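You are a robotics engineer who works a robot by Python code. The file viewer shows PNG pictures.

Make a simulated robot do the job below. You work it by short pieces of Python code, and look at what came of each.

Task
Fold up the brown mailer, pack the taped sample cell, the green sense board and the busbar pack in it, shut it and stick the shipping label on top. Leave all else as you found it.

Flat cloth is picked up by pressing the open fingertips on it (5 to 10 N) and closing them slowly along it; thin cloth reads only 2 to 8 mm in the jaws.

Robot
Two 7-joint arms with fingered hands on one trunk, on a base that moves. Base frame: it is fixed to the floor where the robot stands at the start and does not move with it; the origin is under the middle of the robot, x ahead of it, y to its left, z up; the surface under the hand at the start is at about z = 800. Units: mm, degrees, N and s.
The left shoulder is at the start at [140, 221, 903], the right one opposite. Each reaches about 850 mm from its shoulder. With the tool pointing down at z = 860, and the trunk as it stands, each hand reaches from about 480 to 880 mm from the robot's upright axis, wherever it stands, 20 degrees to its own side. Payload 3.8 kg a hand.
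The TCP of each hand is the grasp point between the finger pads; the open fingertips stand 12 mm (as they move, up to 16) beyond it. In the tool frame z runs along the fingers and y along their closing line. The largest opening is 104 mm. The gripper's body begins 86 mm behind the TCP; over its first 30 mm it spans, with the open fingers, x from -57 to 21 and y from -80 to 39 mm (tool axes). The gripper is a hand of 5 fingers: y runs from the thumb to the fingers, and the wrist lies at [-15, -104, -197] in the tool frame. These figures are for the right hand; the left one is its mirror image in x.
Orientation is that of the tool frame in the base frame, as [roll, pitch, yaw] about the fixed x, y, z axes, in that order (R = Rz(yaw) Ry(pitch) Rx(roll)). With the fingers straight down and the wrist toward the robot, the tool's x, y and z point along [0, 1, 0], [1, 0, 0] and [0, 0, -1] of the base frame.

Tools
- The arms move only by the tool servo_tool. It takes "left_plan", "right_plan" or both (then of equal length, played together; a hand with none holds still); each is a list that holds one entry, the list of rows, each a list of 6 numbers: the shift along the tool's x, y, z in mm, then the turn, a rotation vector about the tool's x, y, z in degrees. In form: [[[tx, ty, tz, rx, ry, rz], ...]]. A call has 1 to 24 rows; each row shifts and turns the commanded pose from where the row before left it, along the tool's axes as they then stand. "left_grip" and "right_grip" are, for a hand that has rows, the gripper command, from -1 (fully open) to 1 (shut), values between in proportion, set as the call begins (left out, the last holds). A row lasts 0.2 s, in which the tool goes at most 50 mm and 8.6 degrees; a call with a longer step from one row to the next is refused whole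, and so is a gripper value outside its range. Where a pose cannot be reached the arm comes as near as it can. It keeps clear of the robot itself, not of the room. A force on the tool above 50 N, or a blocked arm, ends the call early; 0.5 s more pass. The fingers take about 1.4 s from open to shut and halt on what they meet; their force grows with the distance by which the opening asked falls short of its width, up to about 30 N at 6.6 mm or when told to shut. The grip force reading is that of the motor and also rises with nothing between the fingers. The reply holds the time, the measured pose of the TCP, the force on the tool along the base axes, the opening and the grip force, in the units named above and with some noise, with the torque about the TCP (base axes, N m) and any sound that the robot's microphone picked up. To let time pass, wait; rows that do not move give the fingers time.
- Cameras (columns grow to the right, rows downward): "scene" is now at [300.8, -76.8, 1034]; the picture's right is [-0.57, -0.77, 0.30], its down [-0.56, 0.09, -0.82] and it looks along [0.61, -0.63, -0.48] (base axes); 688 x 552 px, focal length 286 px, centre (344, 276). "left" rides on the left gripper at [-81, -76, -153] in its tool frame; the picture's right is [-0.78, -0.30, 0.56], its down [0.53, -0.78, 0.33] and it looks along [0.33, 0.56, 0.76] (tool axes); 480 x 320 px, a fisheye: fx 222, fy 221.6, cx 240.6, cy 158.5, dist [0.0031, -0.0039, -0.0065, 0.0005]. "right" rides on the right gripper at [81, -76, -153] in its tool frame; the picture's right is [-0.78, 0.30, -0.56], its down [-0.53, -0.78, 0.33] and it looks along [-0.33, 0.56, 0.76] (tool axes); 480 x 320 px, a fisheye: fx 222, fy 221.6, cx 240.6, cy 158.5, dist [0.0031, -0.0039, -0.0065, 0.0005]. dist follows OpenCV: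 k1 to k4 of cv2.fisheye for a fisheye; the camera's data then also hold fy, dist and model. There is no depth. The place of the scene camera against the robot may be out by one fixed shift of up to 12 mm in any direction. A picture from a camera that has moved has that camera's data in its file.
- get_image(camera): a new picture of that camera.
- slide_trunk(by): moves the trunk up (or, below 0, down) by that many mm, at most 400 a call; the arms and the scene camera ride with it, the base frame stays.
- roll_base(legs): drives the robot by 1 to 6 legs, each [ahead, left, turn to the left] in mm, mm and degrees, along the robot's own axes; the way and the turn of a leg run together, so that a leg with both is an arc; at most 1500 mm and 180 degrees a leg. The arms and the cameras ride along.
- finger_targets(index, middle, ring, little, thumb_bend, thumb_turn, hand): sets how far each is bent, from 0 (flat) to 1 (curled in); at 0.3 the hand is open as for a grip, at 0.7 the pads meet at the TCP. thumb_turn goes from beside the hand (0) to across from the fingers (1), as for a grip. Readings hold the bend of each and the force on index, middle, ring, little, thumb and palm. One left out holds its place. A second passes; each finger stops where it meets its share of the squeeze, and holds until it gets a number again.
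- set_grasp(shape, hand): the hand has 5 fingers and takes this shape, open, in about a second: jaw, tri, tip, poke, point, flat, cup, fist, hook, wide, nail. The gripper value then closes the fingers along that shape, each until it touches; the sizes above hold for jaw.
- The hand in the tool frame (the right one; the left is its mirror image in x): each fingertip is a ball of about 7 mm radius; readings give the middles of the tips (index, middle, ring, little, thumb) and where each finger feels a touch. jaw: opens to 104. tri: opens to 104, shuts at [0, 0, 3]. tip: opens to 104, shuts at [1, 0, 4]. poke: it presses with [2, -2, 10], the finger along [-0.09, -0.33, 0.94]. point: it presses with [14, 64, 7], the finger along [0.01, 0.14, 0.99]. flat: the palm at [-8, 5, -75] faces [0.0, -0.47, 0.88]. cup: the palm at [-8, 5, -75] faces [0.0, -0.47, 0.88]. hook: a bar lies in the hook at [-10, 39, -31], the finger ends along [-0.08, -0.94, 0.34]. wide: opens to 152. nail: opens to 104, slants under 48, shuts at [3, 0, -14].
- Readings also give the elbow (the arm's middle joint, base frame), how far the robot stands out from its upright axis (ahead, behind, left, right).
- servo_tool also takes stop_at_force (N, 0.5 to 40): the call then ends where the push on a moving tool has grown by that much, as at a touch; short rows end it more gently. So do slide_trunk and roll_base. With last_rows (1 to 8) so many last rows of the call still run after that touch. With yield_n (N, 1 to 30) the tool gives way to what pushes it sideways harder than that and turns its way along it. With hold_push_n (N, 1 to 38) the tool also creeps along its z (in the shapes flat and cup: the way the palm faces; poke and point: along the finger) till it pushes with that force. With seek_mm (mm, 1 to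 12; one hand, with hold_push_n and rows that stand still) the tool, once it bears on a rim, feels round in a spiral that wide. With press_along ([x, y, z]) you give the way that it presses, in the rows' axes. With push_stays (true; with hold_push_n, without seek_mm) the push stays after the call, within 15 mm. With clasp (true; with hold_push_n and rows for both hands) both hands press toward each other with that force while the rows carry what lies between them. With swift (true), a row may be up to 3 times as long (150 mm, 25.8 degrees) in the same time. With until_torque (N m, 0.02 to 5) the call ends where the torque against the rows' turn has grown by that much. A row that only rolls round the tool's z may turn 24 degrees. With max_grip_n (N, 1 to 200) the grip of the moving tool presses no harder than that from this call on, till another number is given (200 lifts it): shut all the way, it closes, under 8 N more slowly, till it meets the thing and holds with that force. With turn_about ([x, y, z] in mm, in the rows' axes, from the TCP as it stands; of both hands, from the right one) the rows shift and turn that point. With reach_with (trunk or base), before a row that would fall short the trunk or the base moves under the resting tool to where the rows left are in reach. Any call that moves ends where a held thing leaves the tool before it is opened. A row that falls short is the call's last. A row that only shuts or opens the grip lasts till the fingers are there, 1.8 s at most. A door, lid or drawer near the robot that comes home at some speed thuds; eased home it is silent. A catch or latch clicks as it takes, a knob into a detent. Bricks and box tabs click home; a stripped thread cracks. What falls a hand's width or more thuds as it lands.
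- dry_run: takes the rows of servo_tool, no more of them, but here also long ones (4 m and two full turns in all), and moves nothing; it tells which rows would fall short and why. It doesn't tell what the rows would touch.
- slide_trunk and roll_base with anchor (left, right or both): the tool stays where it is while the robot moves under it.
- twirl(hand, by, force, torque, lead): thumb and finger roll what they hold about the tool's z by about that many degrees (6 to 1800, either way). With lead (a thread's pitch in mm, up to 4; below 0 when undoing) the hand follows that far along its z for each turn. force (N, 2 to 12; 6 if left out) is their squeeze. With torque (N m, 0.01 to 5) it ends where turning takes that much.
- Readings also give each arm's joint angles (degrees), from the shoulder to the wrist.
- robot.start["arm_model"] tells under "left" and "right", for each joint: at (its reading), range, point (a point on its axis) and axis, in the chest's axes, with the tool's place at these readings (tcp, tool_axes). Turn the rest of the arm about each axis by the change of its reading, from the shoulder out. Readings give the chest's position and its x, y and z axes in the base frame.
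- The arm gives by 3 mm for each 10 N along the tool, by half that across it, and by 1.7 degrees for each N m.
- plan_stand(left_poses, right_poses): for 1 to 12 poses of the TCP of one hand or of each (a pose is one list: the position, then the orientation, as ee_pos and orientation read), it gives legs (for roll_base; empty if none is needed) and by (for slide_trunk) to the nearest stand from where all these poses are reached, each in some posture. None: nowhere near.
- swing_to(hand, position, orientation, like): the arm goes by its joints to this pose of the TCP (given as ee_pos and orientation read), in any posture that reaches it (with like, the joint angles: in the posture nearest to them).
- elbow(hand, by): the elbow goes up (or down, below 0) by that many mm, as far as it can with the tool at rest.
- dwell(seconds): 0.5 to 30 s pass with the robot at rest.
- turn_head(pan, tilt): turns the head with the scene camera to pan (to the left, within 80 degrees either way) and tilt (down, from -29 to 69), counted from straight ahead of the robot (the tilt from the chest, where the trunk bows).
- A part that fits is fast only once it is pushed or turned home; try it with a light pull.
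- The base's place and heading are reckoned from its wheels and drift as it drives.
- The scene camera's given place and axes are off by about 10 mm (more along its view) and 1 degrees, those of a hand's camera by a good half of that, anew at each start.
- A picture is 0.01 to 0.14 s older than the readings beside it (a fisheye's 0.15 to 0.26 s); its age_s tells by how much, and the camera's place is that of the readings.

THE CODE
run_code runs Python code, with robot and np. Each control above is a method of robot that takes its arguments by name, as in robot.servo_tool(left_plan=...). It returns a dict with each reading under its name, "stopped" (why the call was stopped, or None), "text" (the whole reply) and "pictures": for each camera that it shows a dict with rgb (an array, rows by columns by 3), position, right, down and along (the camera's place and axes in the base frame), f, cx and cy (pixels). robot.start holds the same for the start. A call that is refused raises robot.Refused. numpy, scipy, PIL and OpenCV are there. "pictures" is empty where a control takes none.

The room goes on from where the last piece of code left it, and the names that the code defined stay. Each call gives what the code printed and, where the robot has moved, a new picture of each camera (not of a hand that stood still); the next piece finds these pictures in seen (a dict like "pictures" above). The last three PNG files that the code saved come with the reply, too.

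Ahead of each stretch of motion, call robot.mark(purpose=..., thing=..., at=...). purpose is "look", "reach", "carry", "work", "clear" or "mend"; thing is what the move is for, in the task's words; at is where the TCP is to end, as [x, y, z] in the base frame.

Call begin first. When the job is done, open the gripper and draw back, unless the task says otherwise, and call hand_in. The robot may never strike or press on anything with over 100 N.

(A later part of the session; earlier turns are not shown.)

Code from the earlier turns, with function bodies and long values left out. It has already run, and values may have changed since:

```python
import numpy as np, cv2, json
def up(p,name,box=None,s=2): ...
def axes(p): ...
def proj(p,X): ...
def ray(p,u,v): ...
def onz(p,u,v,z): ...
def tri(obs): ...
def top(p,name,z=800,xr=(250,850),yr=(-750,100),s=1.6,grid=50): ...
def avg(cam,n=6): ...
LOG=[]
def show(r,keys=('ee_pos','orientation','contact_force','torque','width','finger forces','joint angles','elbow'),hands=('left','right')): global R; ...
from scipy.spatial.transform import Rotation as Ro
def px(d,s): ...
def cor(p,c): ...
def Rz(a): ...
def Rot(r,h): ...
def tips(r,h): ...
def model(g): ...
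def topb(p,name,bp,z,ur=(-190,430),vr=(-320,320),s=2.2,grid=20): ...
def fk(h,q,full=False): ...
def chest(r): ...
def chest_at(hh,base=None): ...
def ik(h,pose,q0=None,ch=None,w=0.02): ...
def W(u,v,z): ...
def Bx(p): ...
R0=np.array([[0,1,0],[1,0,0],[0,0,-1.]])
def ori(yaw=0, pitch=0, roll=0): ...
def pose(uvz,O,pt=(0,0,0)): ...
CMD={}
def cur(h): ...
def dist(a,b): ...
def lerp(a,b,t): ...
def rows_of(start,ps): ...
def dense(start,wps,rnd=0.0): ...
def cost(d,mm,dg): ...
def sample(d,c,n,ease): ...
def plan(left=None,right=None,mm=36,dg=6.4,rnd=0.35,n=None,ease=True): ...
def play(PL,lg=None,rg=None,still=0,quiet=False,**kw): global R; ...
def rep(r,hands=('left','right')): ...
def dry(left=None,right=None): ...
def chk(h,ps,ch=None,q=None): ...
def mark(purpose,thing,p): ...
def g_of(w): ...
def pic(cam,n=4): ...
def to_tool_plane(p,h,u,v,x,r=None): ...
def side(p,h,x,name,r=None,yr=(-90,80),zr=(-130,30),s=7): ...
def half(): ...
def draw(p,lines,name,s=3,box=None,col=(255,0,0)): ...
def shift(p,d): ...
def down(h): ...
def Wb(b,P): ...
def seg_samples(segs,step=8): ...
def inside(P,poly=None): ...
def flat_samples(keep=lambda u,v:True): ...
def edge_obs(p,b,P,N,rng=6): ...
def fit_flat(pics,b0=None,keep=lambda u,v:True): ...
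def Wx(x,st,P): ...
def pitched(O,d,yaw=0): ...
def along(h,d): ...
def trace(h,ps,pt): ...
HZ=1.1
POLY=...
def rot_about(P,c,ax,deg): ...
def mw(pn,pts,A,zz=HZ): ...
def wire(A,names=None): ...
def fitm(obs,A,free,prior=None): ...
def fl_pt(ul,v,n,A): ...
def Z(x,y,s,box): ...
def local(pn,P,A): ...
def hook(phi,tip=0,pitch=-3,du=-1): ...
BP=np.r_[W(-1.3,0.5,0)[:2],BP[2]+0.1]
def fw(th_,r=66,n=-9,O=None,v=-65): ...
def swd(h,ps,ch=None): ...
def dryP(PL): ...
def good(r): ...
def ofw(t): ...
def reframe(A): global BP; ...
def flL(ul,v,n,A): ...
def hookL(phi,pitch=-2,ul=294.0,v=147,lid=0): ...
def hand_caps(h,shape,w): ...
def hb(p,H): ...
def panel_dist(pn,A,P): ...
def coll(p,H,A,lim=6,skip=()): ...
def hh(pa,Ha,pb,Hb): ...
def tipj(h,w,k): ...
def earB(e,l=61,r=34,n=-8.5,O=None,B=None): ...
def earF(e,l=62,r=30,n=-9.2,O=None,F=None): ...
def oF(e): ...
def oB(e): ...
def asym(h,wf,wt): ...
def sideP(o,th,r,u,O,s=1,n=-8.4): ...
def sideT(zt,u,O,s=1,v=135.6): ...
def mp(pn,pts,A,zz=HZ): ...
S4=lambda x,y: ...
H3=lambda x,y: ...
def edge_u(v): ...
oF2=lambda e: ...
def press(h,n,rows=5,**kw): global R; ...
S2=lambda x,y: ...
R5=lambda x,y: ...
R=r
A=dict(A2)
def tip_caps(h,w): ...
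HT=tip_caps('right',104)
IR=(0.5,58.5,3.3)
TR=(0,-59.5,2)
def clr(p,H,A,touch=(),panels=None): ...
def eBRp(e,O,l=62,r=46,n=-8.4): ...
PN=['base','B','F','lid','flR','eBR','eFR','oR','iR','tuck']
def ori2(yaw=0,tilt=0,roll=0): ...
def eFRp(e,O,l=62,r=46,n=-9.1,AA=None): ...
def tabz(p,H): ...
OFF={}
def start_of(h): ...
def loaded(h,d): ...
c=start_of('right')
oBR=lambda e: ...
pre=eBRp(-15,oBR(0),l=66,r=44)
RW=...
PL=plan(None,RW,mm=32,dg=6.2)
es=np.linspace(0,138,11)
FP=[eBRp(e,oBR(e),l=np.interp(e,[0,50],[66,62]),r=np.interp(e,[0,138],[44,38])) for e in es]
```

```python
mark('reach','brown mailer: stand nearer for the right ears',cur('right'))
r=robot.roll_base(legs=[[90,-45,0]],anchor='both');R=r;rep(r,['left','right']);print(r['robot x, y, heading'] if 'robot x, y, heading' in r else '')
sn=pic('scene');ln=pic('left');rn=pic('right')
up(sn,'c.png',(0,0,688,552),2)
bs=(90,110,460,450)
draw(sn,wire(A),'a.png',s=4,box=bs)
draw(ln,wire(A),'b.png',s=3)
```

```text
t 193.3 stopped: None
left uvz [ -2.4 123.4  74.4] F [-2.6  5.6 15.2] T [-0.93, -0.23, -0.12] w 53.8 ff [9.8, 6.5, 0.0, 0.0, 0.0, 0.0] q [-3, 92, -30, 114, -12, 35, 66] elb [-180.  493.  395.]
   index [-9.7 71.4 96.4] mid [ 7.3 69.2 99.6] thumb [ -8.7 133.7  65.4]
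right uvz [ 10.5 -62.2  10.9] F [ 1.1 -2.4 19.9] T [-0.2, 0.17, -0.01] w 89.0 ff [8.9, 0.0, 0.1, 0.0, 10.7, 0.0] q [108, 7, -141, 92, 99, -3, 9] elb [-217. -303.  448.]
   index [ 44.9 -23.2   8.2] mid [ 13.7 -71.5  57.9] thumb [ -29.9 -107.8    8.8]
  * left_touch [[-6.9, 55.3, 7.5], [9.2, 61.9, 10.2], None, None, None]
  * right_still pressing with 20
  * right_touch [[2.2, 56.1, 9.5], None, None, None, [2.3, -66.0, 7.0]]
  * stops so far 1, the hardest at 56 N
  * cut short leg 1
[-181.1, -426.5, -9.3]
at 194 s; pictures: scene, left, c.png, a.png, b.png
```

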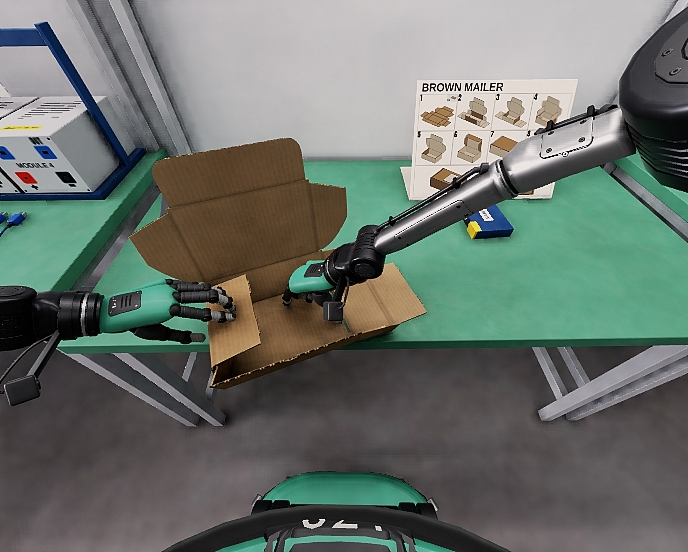

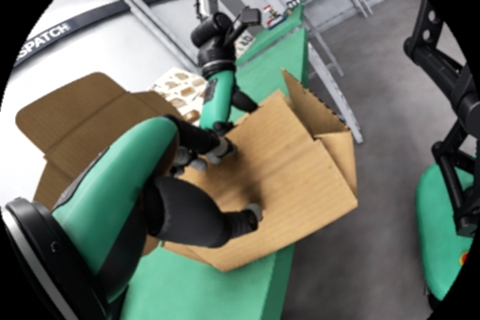

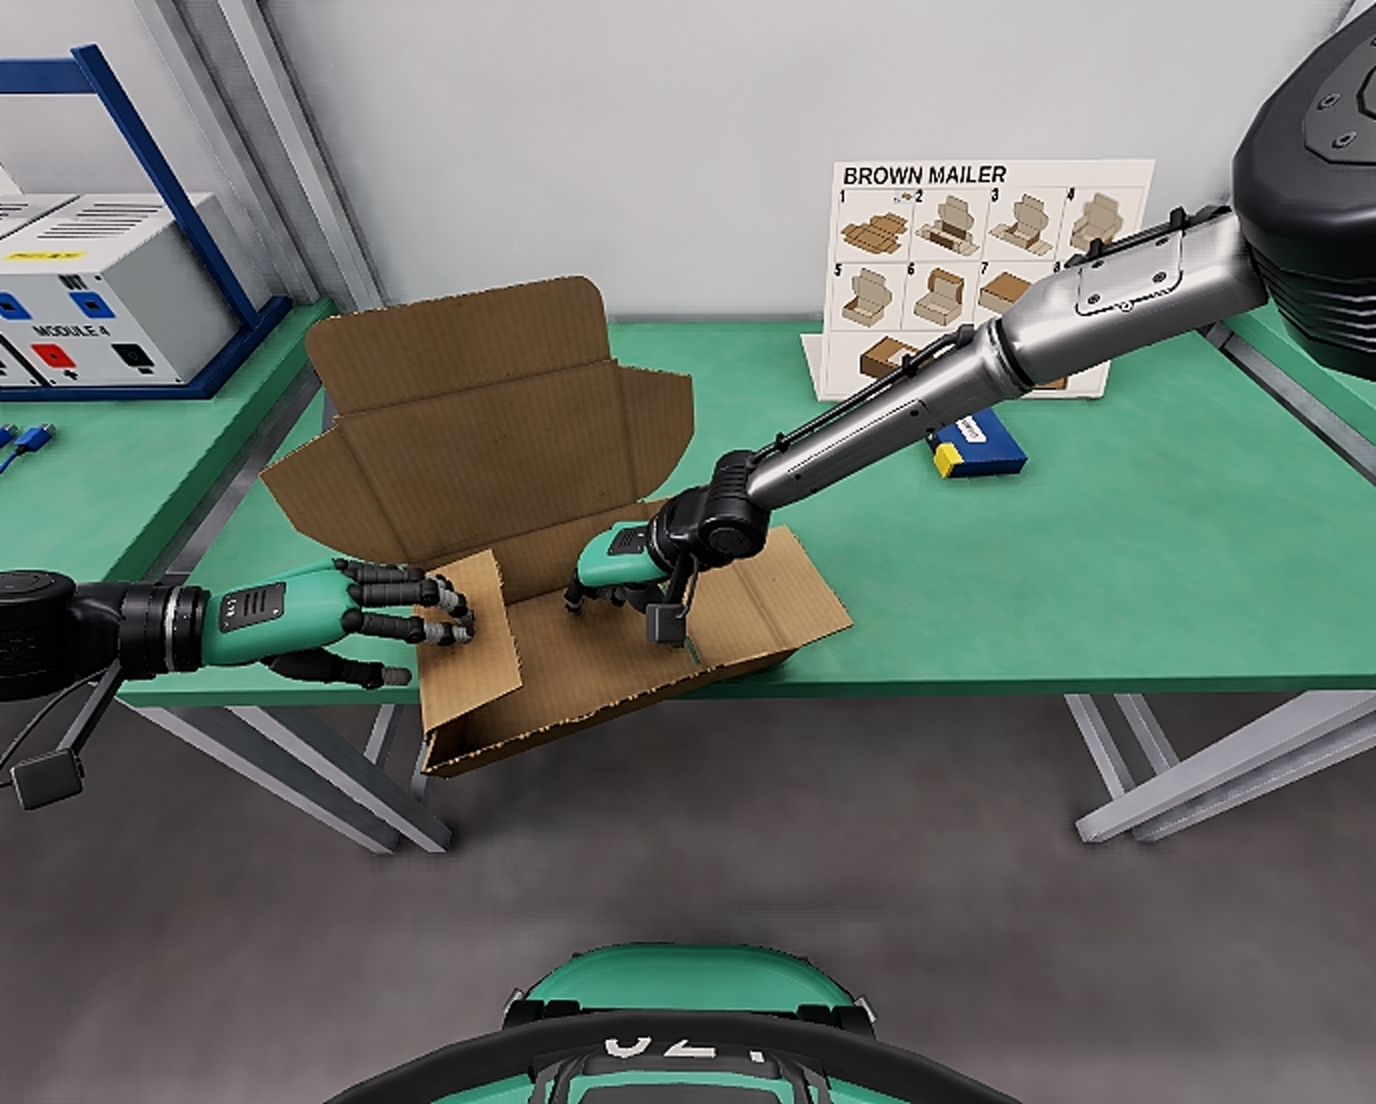

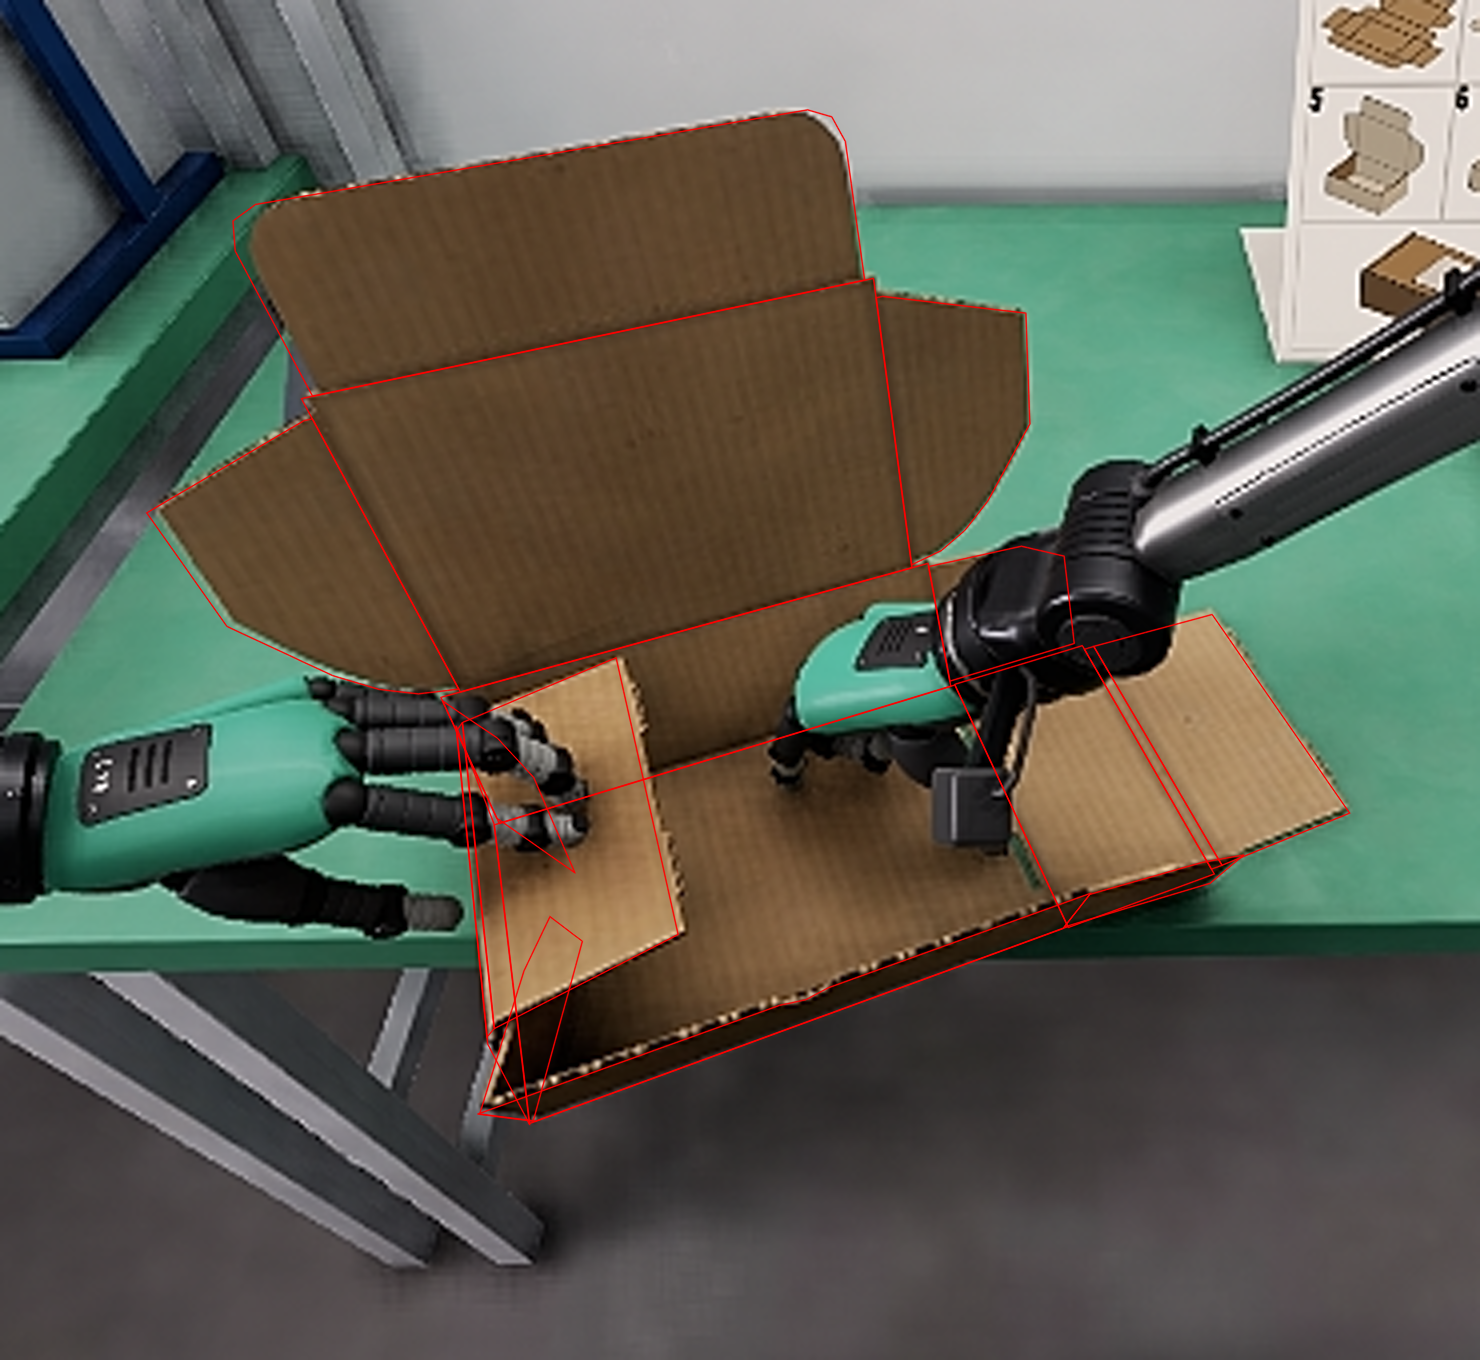

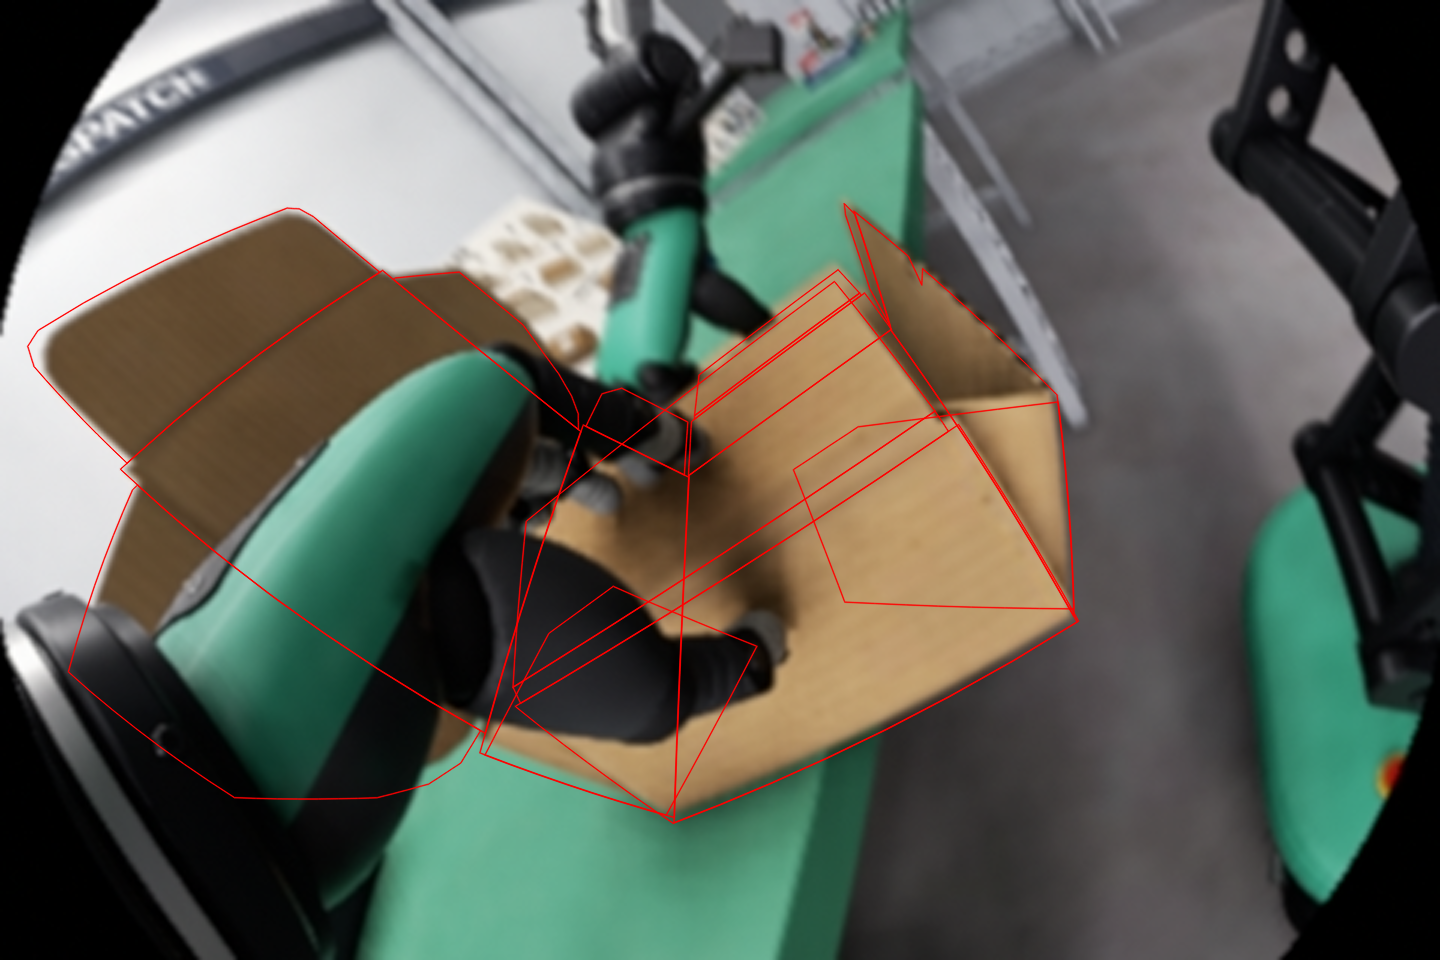

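```python
S4=lambda x,y:np.array(Z(x,y,4,bs))
obs=[(sn,'iR',(-76,-288.5),S4(1347,811)),(sn,'iR',(76,-288.5),S4(1216,612)),(sn,'iL',(76,288.5),S4(622,657)),(sn,'iL',(-76,288.5),S4(685,932)),(sn,'flL',(290,185),S4(154,513)),(sn,'flR',(290,-185),S4(1025,313)),(sn,'lid',(322,-115),S4(874,279)),(sn,'F',(-160,124),S4(487,1104)),
(ln,'base',(-81.5,126.5),H3(1071,615)),(ln,'base',(81.5,126.5),H3(668,812)),(ln,'F',(-160,124),H3(1051,393)),(ln,'iL',(-76,288.5),H3(834,261)),(ln,'eFR',(-142,-201),H3(846,200))]
A=fitm(obs,A,['du','dv','yaw','oL','aL','F','B','eFR','lid'],prior={'lid':1,'oL':2,'eFR':3});reframe(A);print(BP)
loaded('right',(0,0,-6));c=start_of('right')
oBR=lambda e:ori2(np.interp(e,[0,60,138],[3,3,0]),np.interp(e,[0,138],[-10,-6]),np.interp(e,[0,138],[56,56]))
pre=eBRp(-16,oBR(0),l=69,r=44)
RW=[shift(c,(0,0,32)),pose((46,-120,52),ori(36,0,12),IR),pose((56,-210,56),ori(14,-4,36),IR),pose((96,-224,50),oBR(0),IR),pose((121,-214,42),oBR(0),IR),pre]
PL=plan(None,RW,mm=32,dg=6.2)
for p in PL['right']: print(Bx(p[0]+p[1]@IR).round(0),Bx(p[0]+p[1]@TR).round(0),coll(p,HT,A,lim=10))
dryP(PL)
```

```text
{'du': -0.5, 'dv': -2.4, 'yaw': 0.0, 'oL': 97.6, 'aL': 34.6, 'F': 73.0, 'B': 70.3, 'eFR': -4.9, 'lid': 13.9} res [1.6, 0.2, -0.2, 0.3, -0.2, -0.7, -0.0, -0.3, -0.2, -0.5, 1.2, -0.3, 1.0, -0.6, -0.8, 1.2, 1.4, -0.0, 2.3, 1.6, -0.7, -0.9, -0.9, 4.5, 0.1, 4.4]
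[ 245.46 -369.22   12.97]
[ 50. -16.  25.] [ -29. -104.   24.] 
[ 49. -36.  38.] [ -33. -121.   36.] 
[ 48. -64.  43.] [ -38. -144.   42.] 
[ 47. -96.  48.] [ -44. -170.   48.] 
[  48. -124.   52.] [ -49. -191.   53.] 
[  50. -148.   54.] [ -52. -207.   55.] 
[  52. -170.   55.] [ -54. -220.   58.] 
[  55. -191.   56.] [ -55. -233.   61.] 
[  61. -207.   56.] [ -52. -239.   63.] 
[  70. -215.   55.] [ -45. -240.   65.] 
[  80. -218.   53.] [ -36. -237.   67.] 
[  89. -221.   51.] [ -27. -233.   69.] 
[ 103. -221.   48.] [ -13. -229.   68.] 
[ 121. -209.   40.] [   5. -216.   61.] 
[ 122. -188.   33.] [   6. -195.   54.] 
15 rows; every row is in reach
right shoulder-wrist 462 569;
at 196 s; pictures: scene
```

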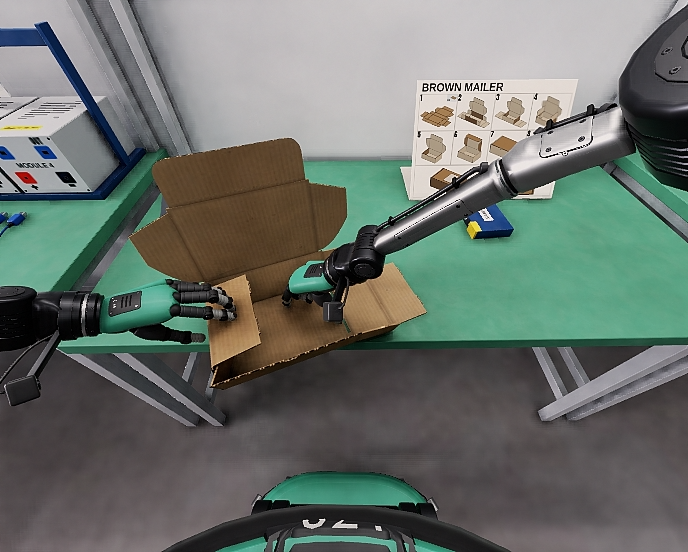

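```python
mark('reach','brown mailer: back right ear',PL['right'][-1])
r=play(PL);rep(r,['left'])
print(r['right_fingertips'])
sn=pic('scene');rn=pic('right')
draw(sn,wire(A),'a.png',s=4,box=bs)
draw(rn,wire(A),'b.png',s=3)
```

```text
right err [3.4 0.6]; 
t 200.4 stopped: None
right uvz [  65.6 -195.4   42. ] F [-0.4 -0.  -0.6] T [-0.02, 0.02, 0.01] w 93.5 ff [0.1, 0.1, 0.0, 0.0, 0.0, 0.0] q [68, 33, -89, 61, 141, -42, -10] elb [-315. -387.  286.]
   index [ 122.5 -191.2   31.1] mid [  67.3 -239.4   61. ] thumb [   6.5 -196.4   52.2]
  * left_touch [[-7.0, 55.2, 9.2], [8.3, 60.4, 11.9], None, None, None]
  * right joints allow a turn about the tool's z of [90.0, -30.0]
  * stops so far 1, the hardest at 56 N

t 200.4 stopped: None
left uvz [ -1.1 124.1  73.3] F [-0.1 -0.1  3.9] T [-0.21, -0.09, 0.02] w 54.6 ff [0.8, 2.6, 0.0, 0.1, 0.1, 0.0] q [-3, 92, -30, 114, -11, 35, 65] elb [-179.  496.  395.]
   index [-7.8 70.8 96.5] mid [ 9.1 71.8 97.2] thumb [ -7.4 134.4  64.2]
  * left_touch [[-7.0, 55.2, 9.2], [8.3, 60.4, 11.9], None, None, None]
  * right joints allow a turn about the tool's z of [90.0, -30.0]
  * stops so far 1, the hardest at 56 N
[[0.4, 58.1, 1.4], [-9.0, -3.8, -47.0], [-24.6, -7.3, -55.8], [-35.8, -7.9, -62.7], [0.5, -59.9, 1.9]]
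at 201 s; pictures: scene, right, a.png, b.png
```

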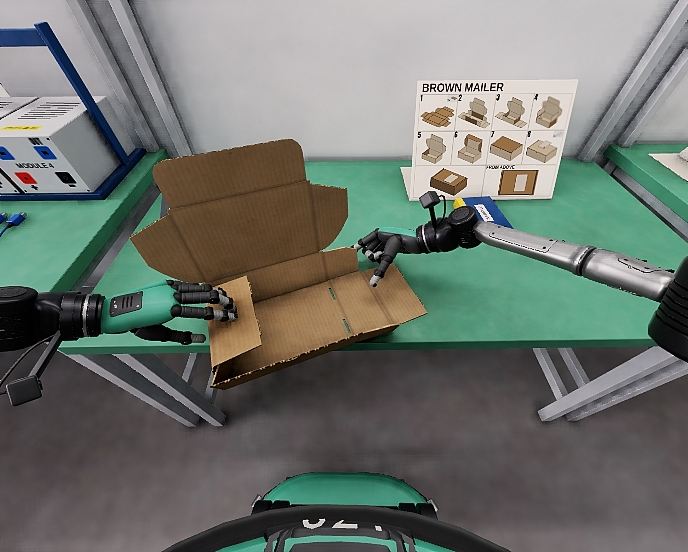

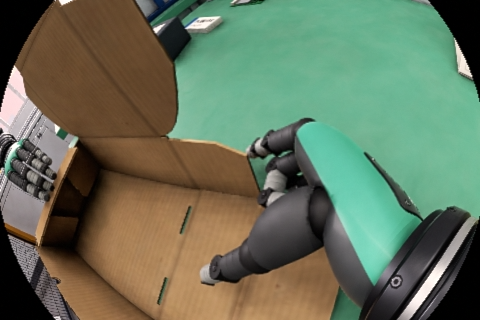

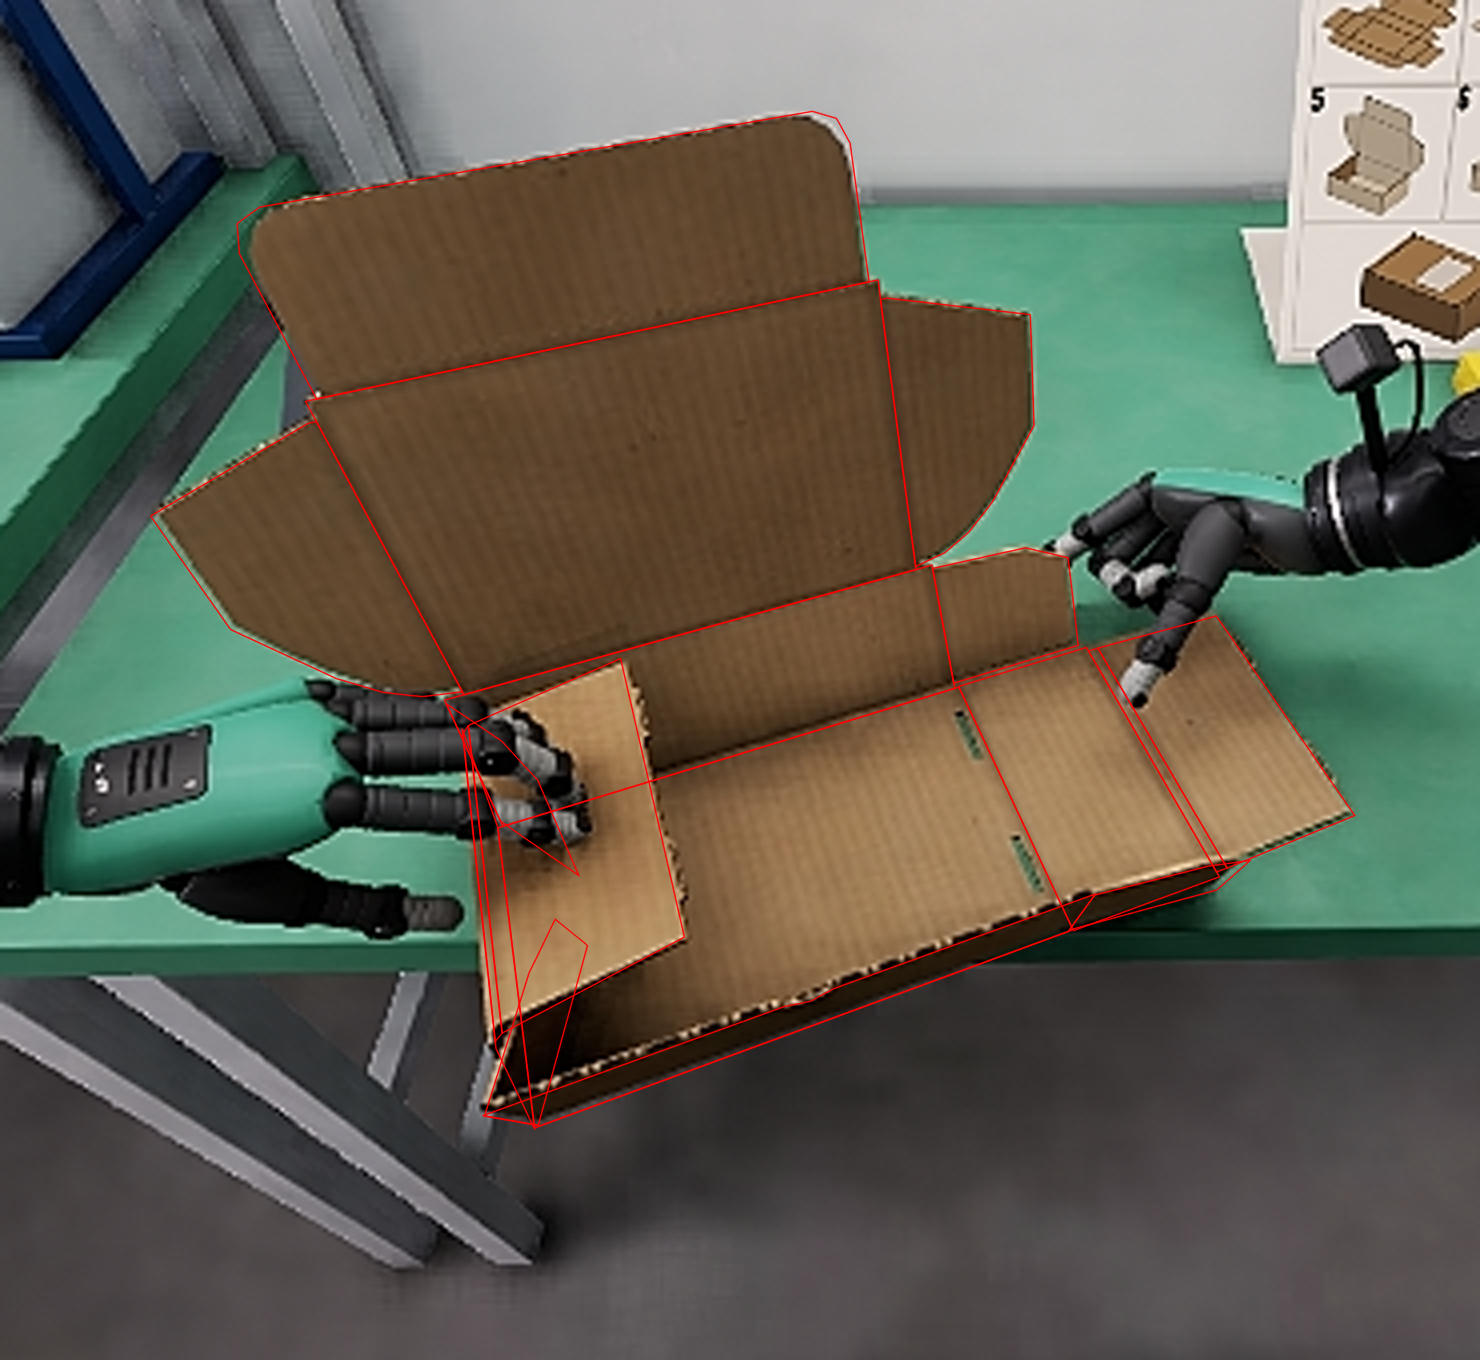

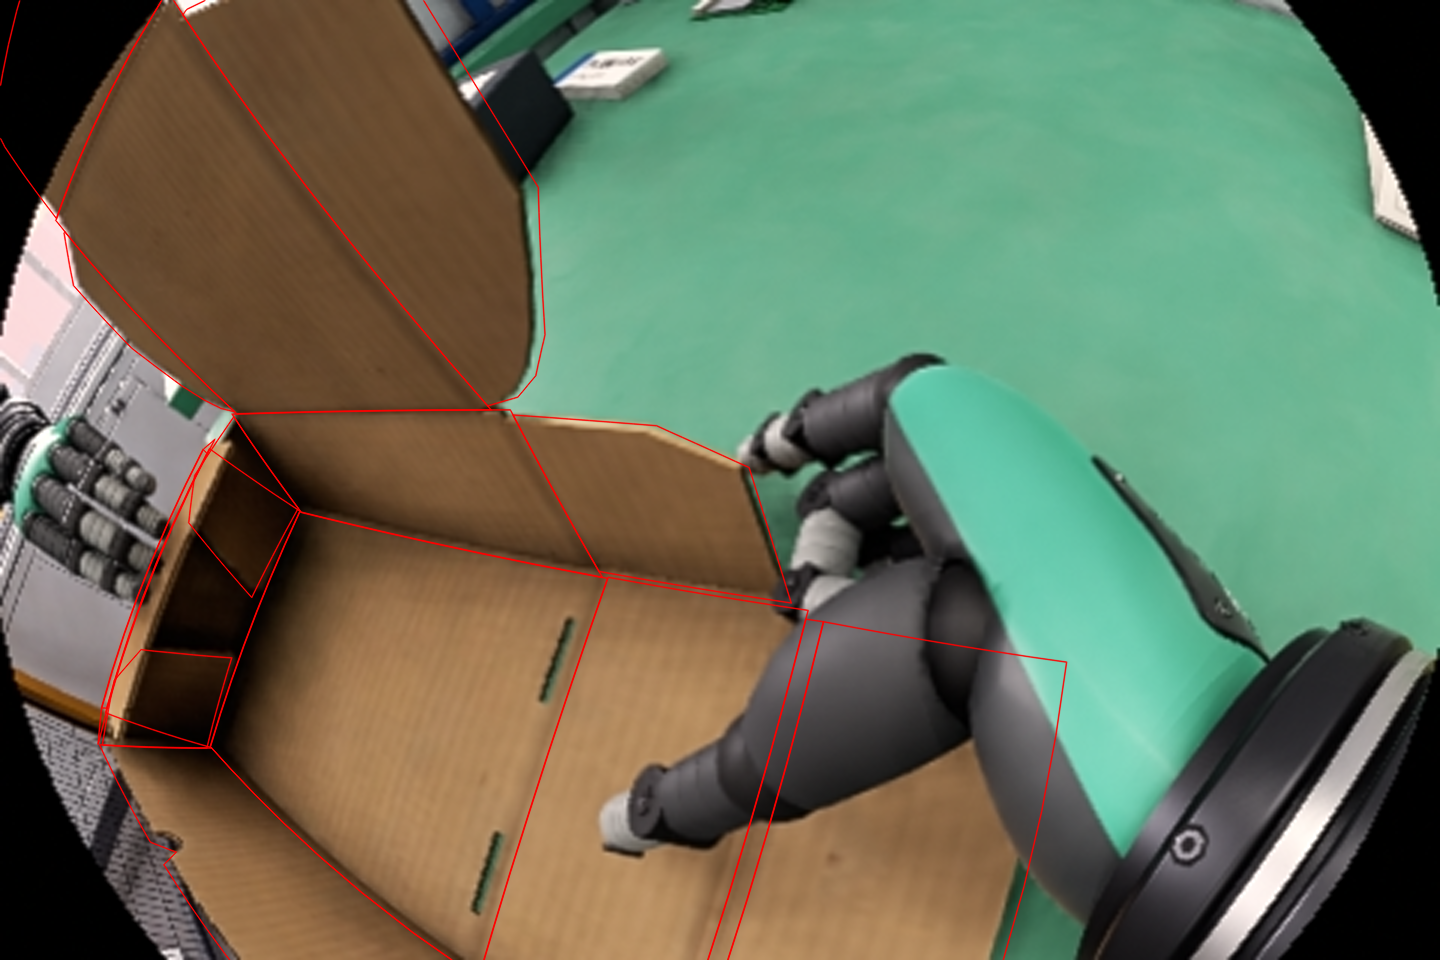

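```python
def press(h,n,rows=5,d=(0,0,-1),**kw):
    global R
    d=np.array(d,float);d/=np.linalg.norm(d)
    r=robot.servo_tool(**{h+'_plan':[[[0]*6]*rows]},hold_push_n=n,push_stays=True,press_along=along(h,d),**kw);R=r;LOG.append(r);CMD.pop(h,None);rep(r,[h]);return r
mark('work','brown mailer: hold it down by the left wall',cur('left'))
r=press('left',16,rows=3,d=(0.15,-0.2,-1))
sn=pic('scene');rn=pic('right')
draw(sn,wire(A),'a.png',s=4,box=bs)
draw(rn,wire(A),'b.png',s=3)
es=np.linspace(0,138,11)
FP=[eBRp(e,oBR(e),l=np.interp(e,[0,50],[66,61]),r=np.interp(e,[0,138],[44,38])) for e in es]
PL=plan(None,FP,mm=16,dg=5);dryP(PL)
```

```text
t 202.0 stopped: None
left uvz [  1.9 123.1  69.9] F [-1.5  2.5  8.8] T [-0.49, -0.15, -0.07] w 55.5 ff [2.3, 6.0, 0.0, 0.0, 0.0, 0.0] q [-3, 90, -29, 113, -13, 36, 66] elb [-175.  496.  384.]
   index [-5.9 72.1 93.2] mid [11.5 68.6 95.1] thumb [ -4.3 133.3  60.7]
  * left_mean force [-1.81, 2.08, 7.14]
  * left_still pressing with 16
  * left_touch [[-7.1, 54.6, 7.8], [9.5, 61.2, 11.1], None, None, None]
  * right_mean force [-0.06, 0.35, -0.09]
  * left joints allow a turn about the tool's z of [250.0, -30.0]
  * stops so far 1, the hardest at 56 N
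11 rows; every row is in reach
right shoulder-wrist 450 554;
at 205 s; pictures: scene, left, a.png, b.png
```

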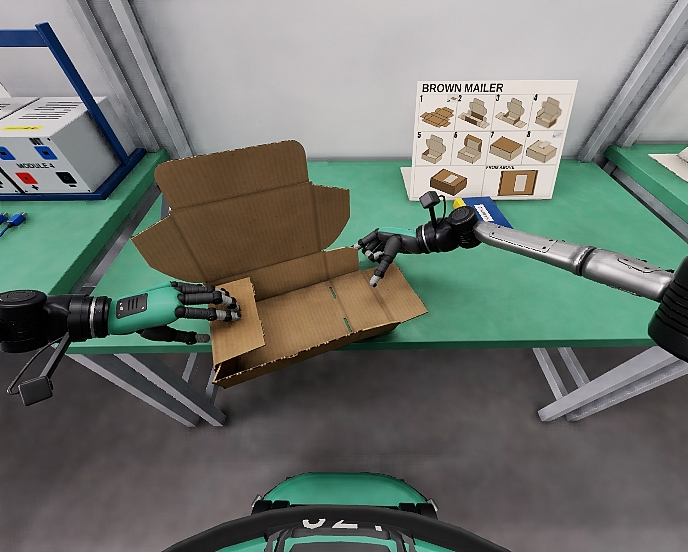

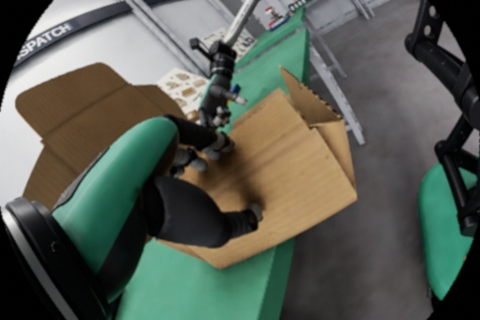

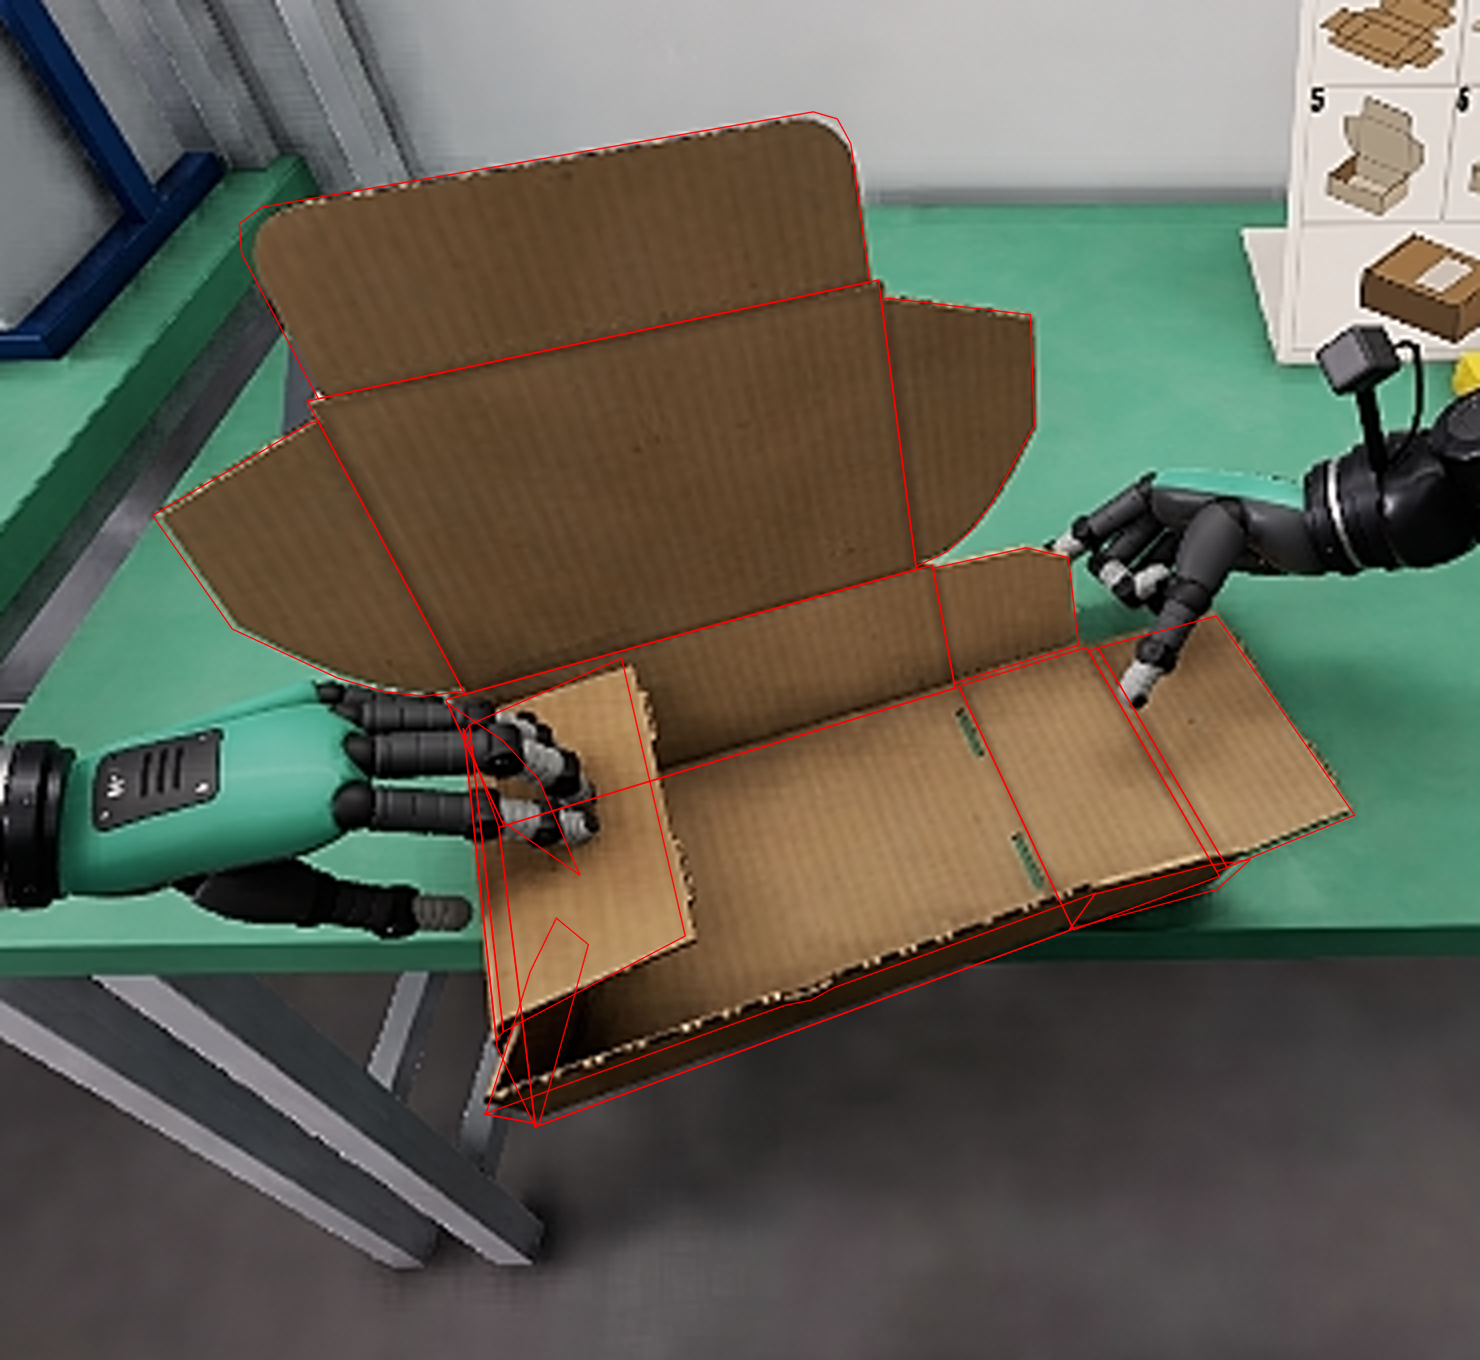

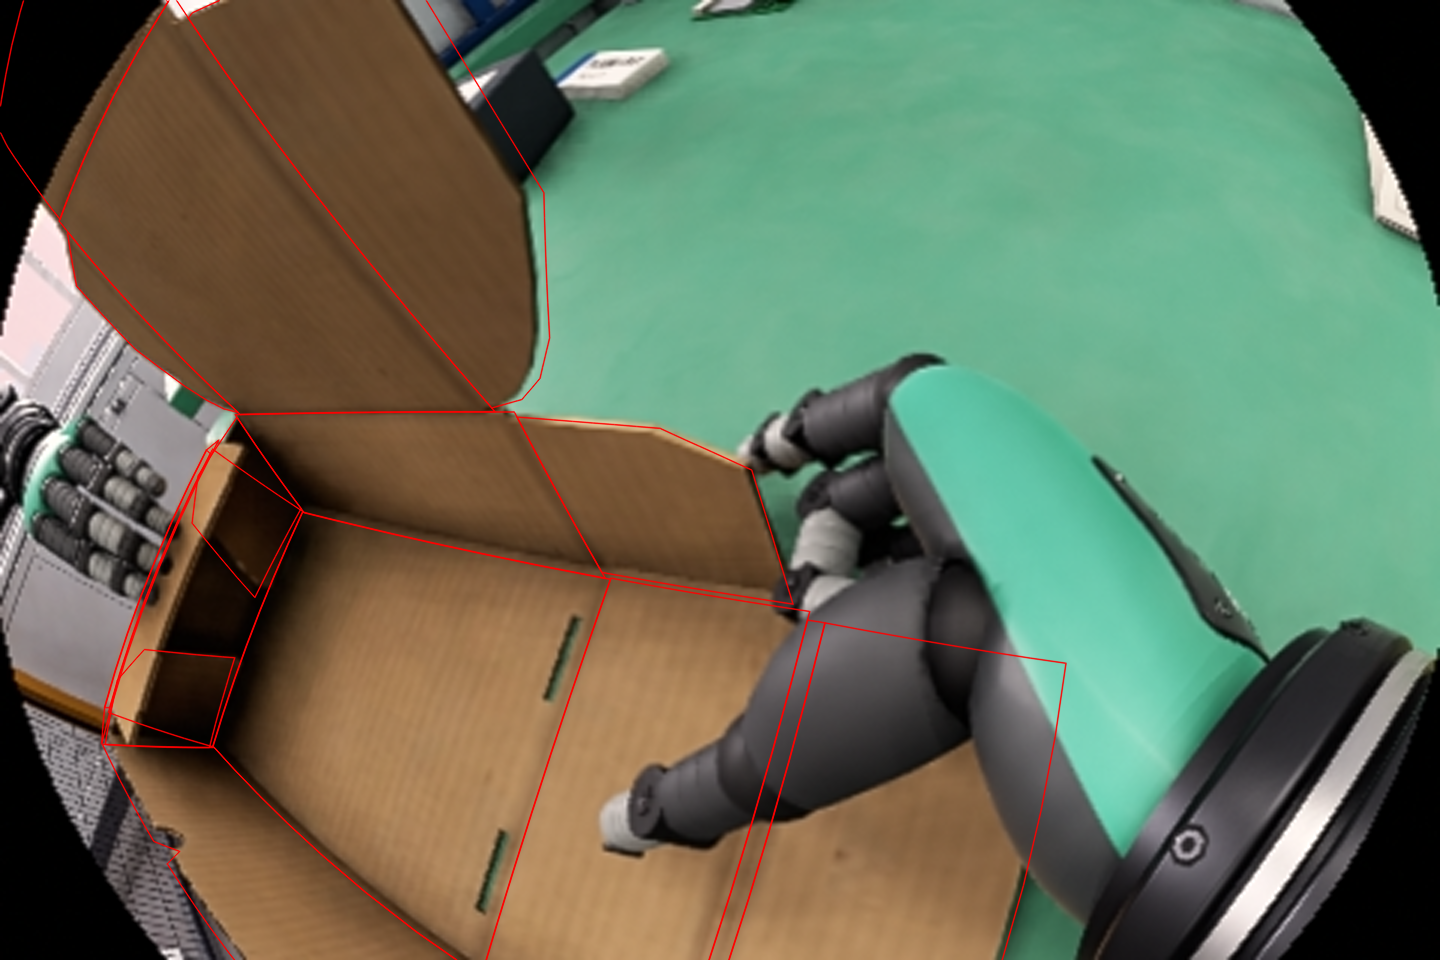

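```python
g=robot.get_image(camera='scene');print([k for k in g.keys()][:40]); print(g.get('left_contact_force'),g.get('left_ee_pos'))
A['du']=1.8;reframe(A)
ok=g.get('left_contact_force') is None or g['left_contact_force'][2]>11
if ok:
    FP=[eBRp(e,oBR(e),l=np.interp(e,[0,50],[66,61]),r=np.interp(e,[0,138],[44,38])) for e in es]
    PL=plan(None,FP,mm=15,dg=5)
    mark('work','brown mailer: fold back right ear',FP[-1])
    r=play(PL);rep(r,['left'])
    sn=pic('scene');rn=pic('right')
    draw(sn,wire(dict(A,eBR=138)),'a.png',s=4,box=bs)
    draw(rn,wire(dict(A,eBR=138)),'b.png',s=3)
```

```text
['stopped', 'text', 'taken', 'pictures']
None None
right err [4.2 0.3]; 
t 210.7 stopped: None
right uvz [ -6.9 -91.3  59.6] F [-1.1  0.1  0. ] T [-0.03, -0.02, 0.04] w 90.2 ff [0.6, 0.0, 0.1, 0.0, 0.0, 0.0] q [73, 43, -102, 97, 126, -13, 10] elb [-352. -422.  307.]
   index [ 40.2 -85.5  52.3] mid [  -8.5 -135.3   78.6] thumb [-66.8 -90.9  65.3]
  * left_still pressing with 16
  * left_touch [[-7.0, 57.8, 6.9], [9.6, 61.9, 9.9], [28.0, 53.8, 5.1], None, None]
  * right_touch [[3.8, 52.8, 10.7], None, None, None, None]
  * right joints allow a turn about the tool's z of [160.0, -100.0]
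  * stops so far 1, the hardest at 56 N

t 210.7 stopped: None
left uvz [  0.9 120.8  65.7] F [-1.   3.7 13.8] T [-0.86, -0.24, -0.06] w 56.8 ff [8.0, 6.1, 0.4, 0.1, 0.0, 0.0] q [-3, 88, -29, 112, -14, 36, 66] elb [-181.  491.  375.]
   index [-5.8 67.3 91.2] mid [ 9.9 65.8 92.9] thumb [ -5.3 130.8  56.3]
  * left_still pressing with 16
  * left_touch [[-7.0, 57.8, 6.9], [9.6, 61.9, 9.9], [28.0, 53.8, 5.1], None, None]
  * right_touch [[3.8, 52.8, 10.7], None, None, None, None]
  * right joints allow a turn about the tool's z of [160.0, -100.0]
  * stops so far 1, the hardest at 56 N
at 211 s; pictures: scene, right, a.png, b.png
```

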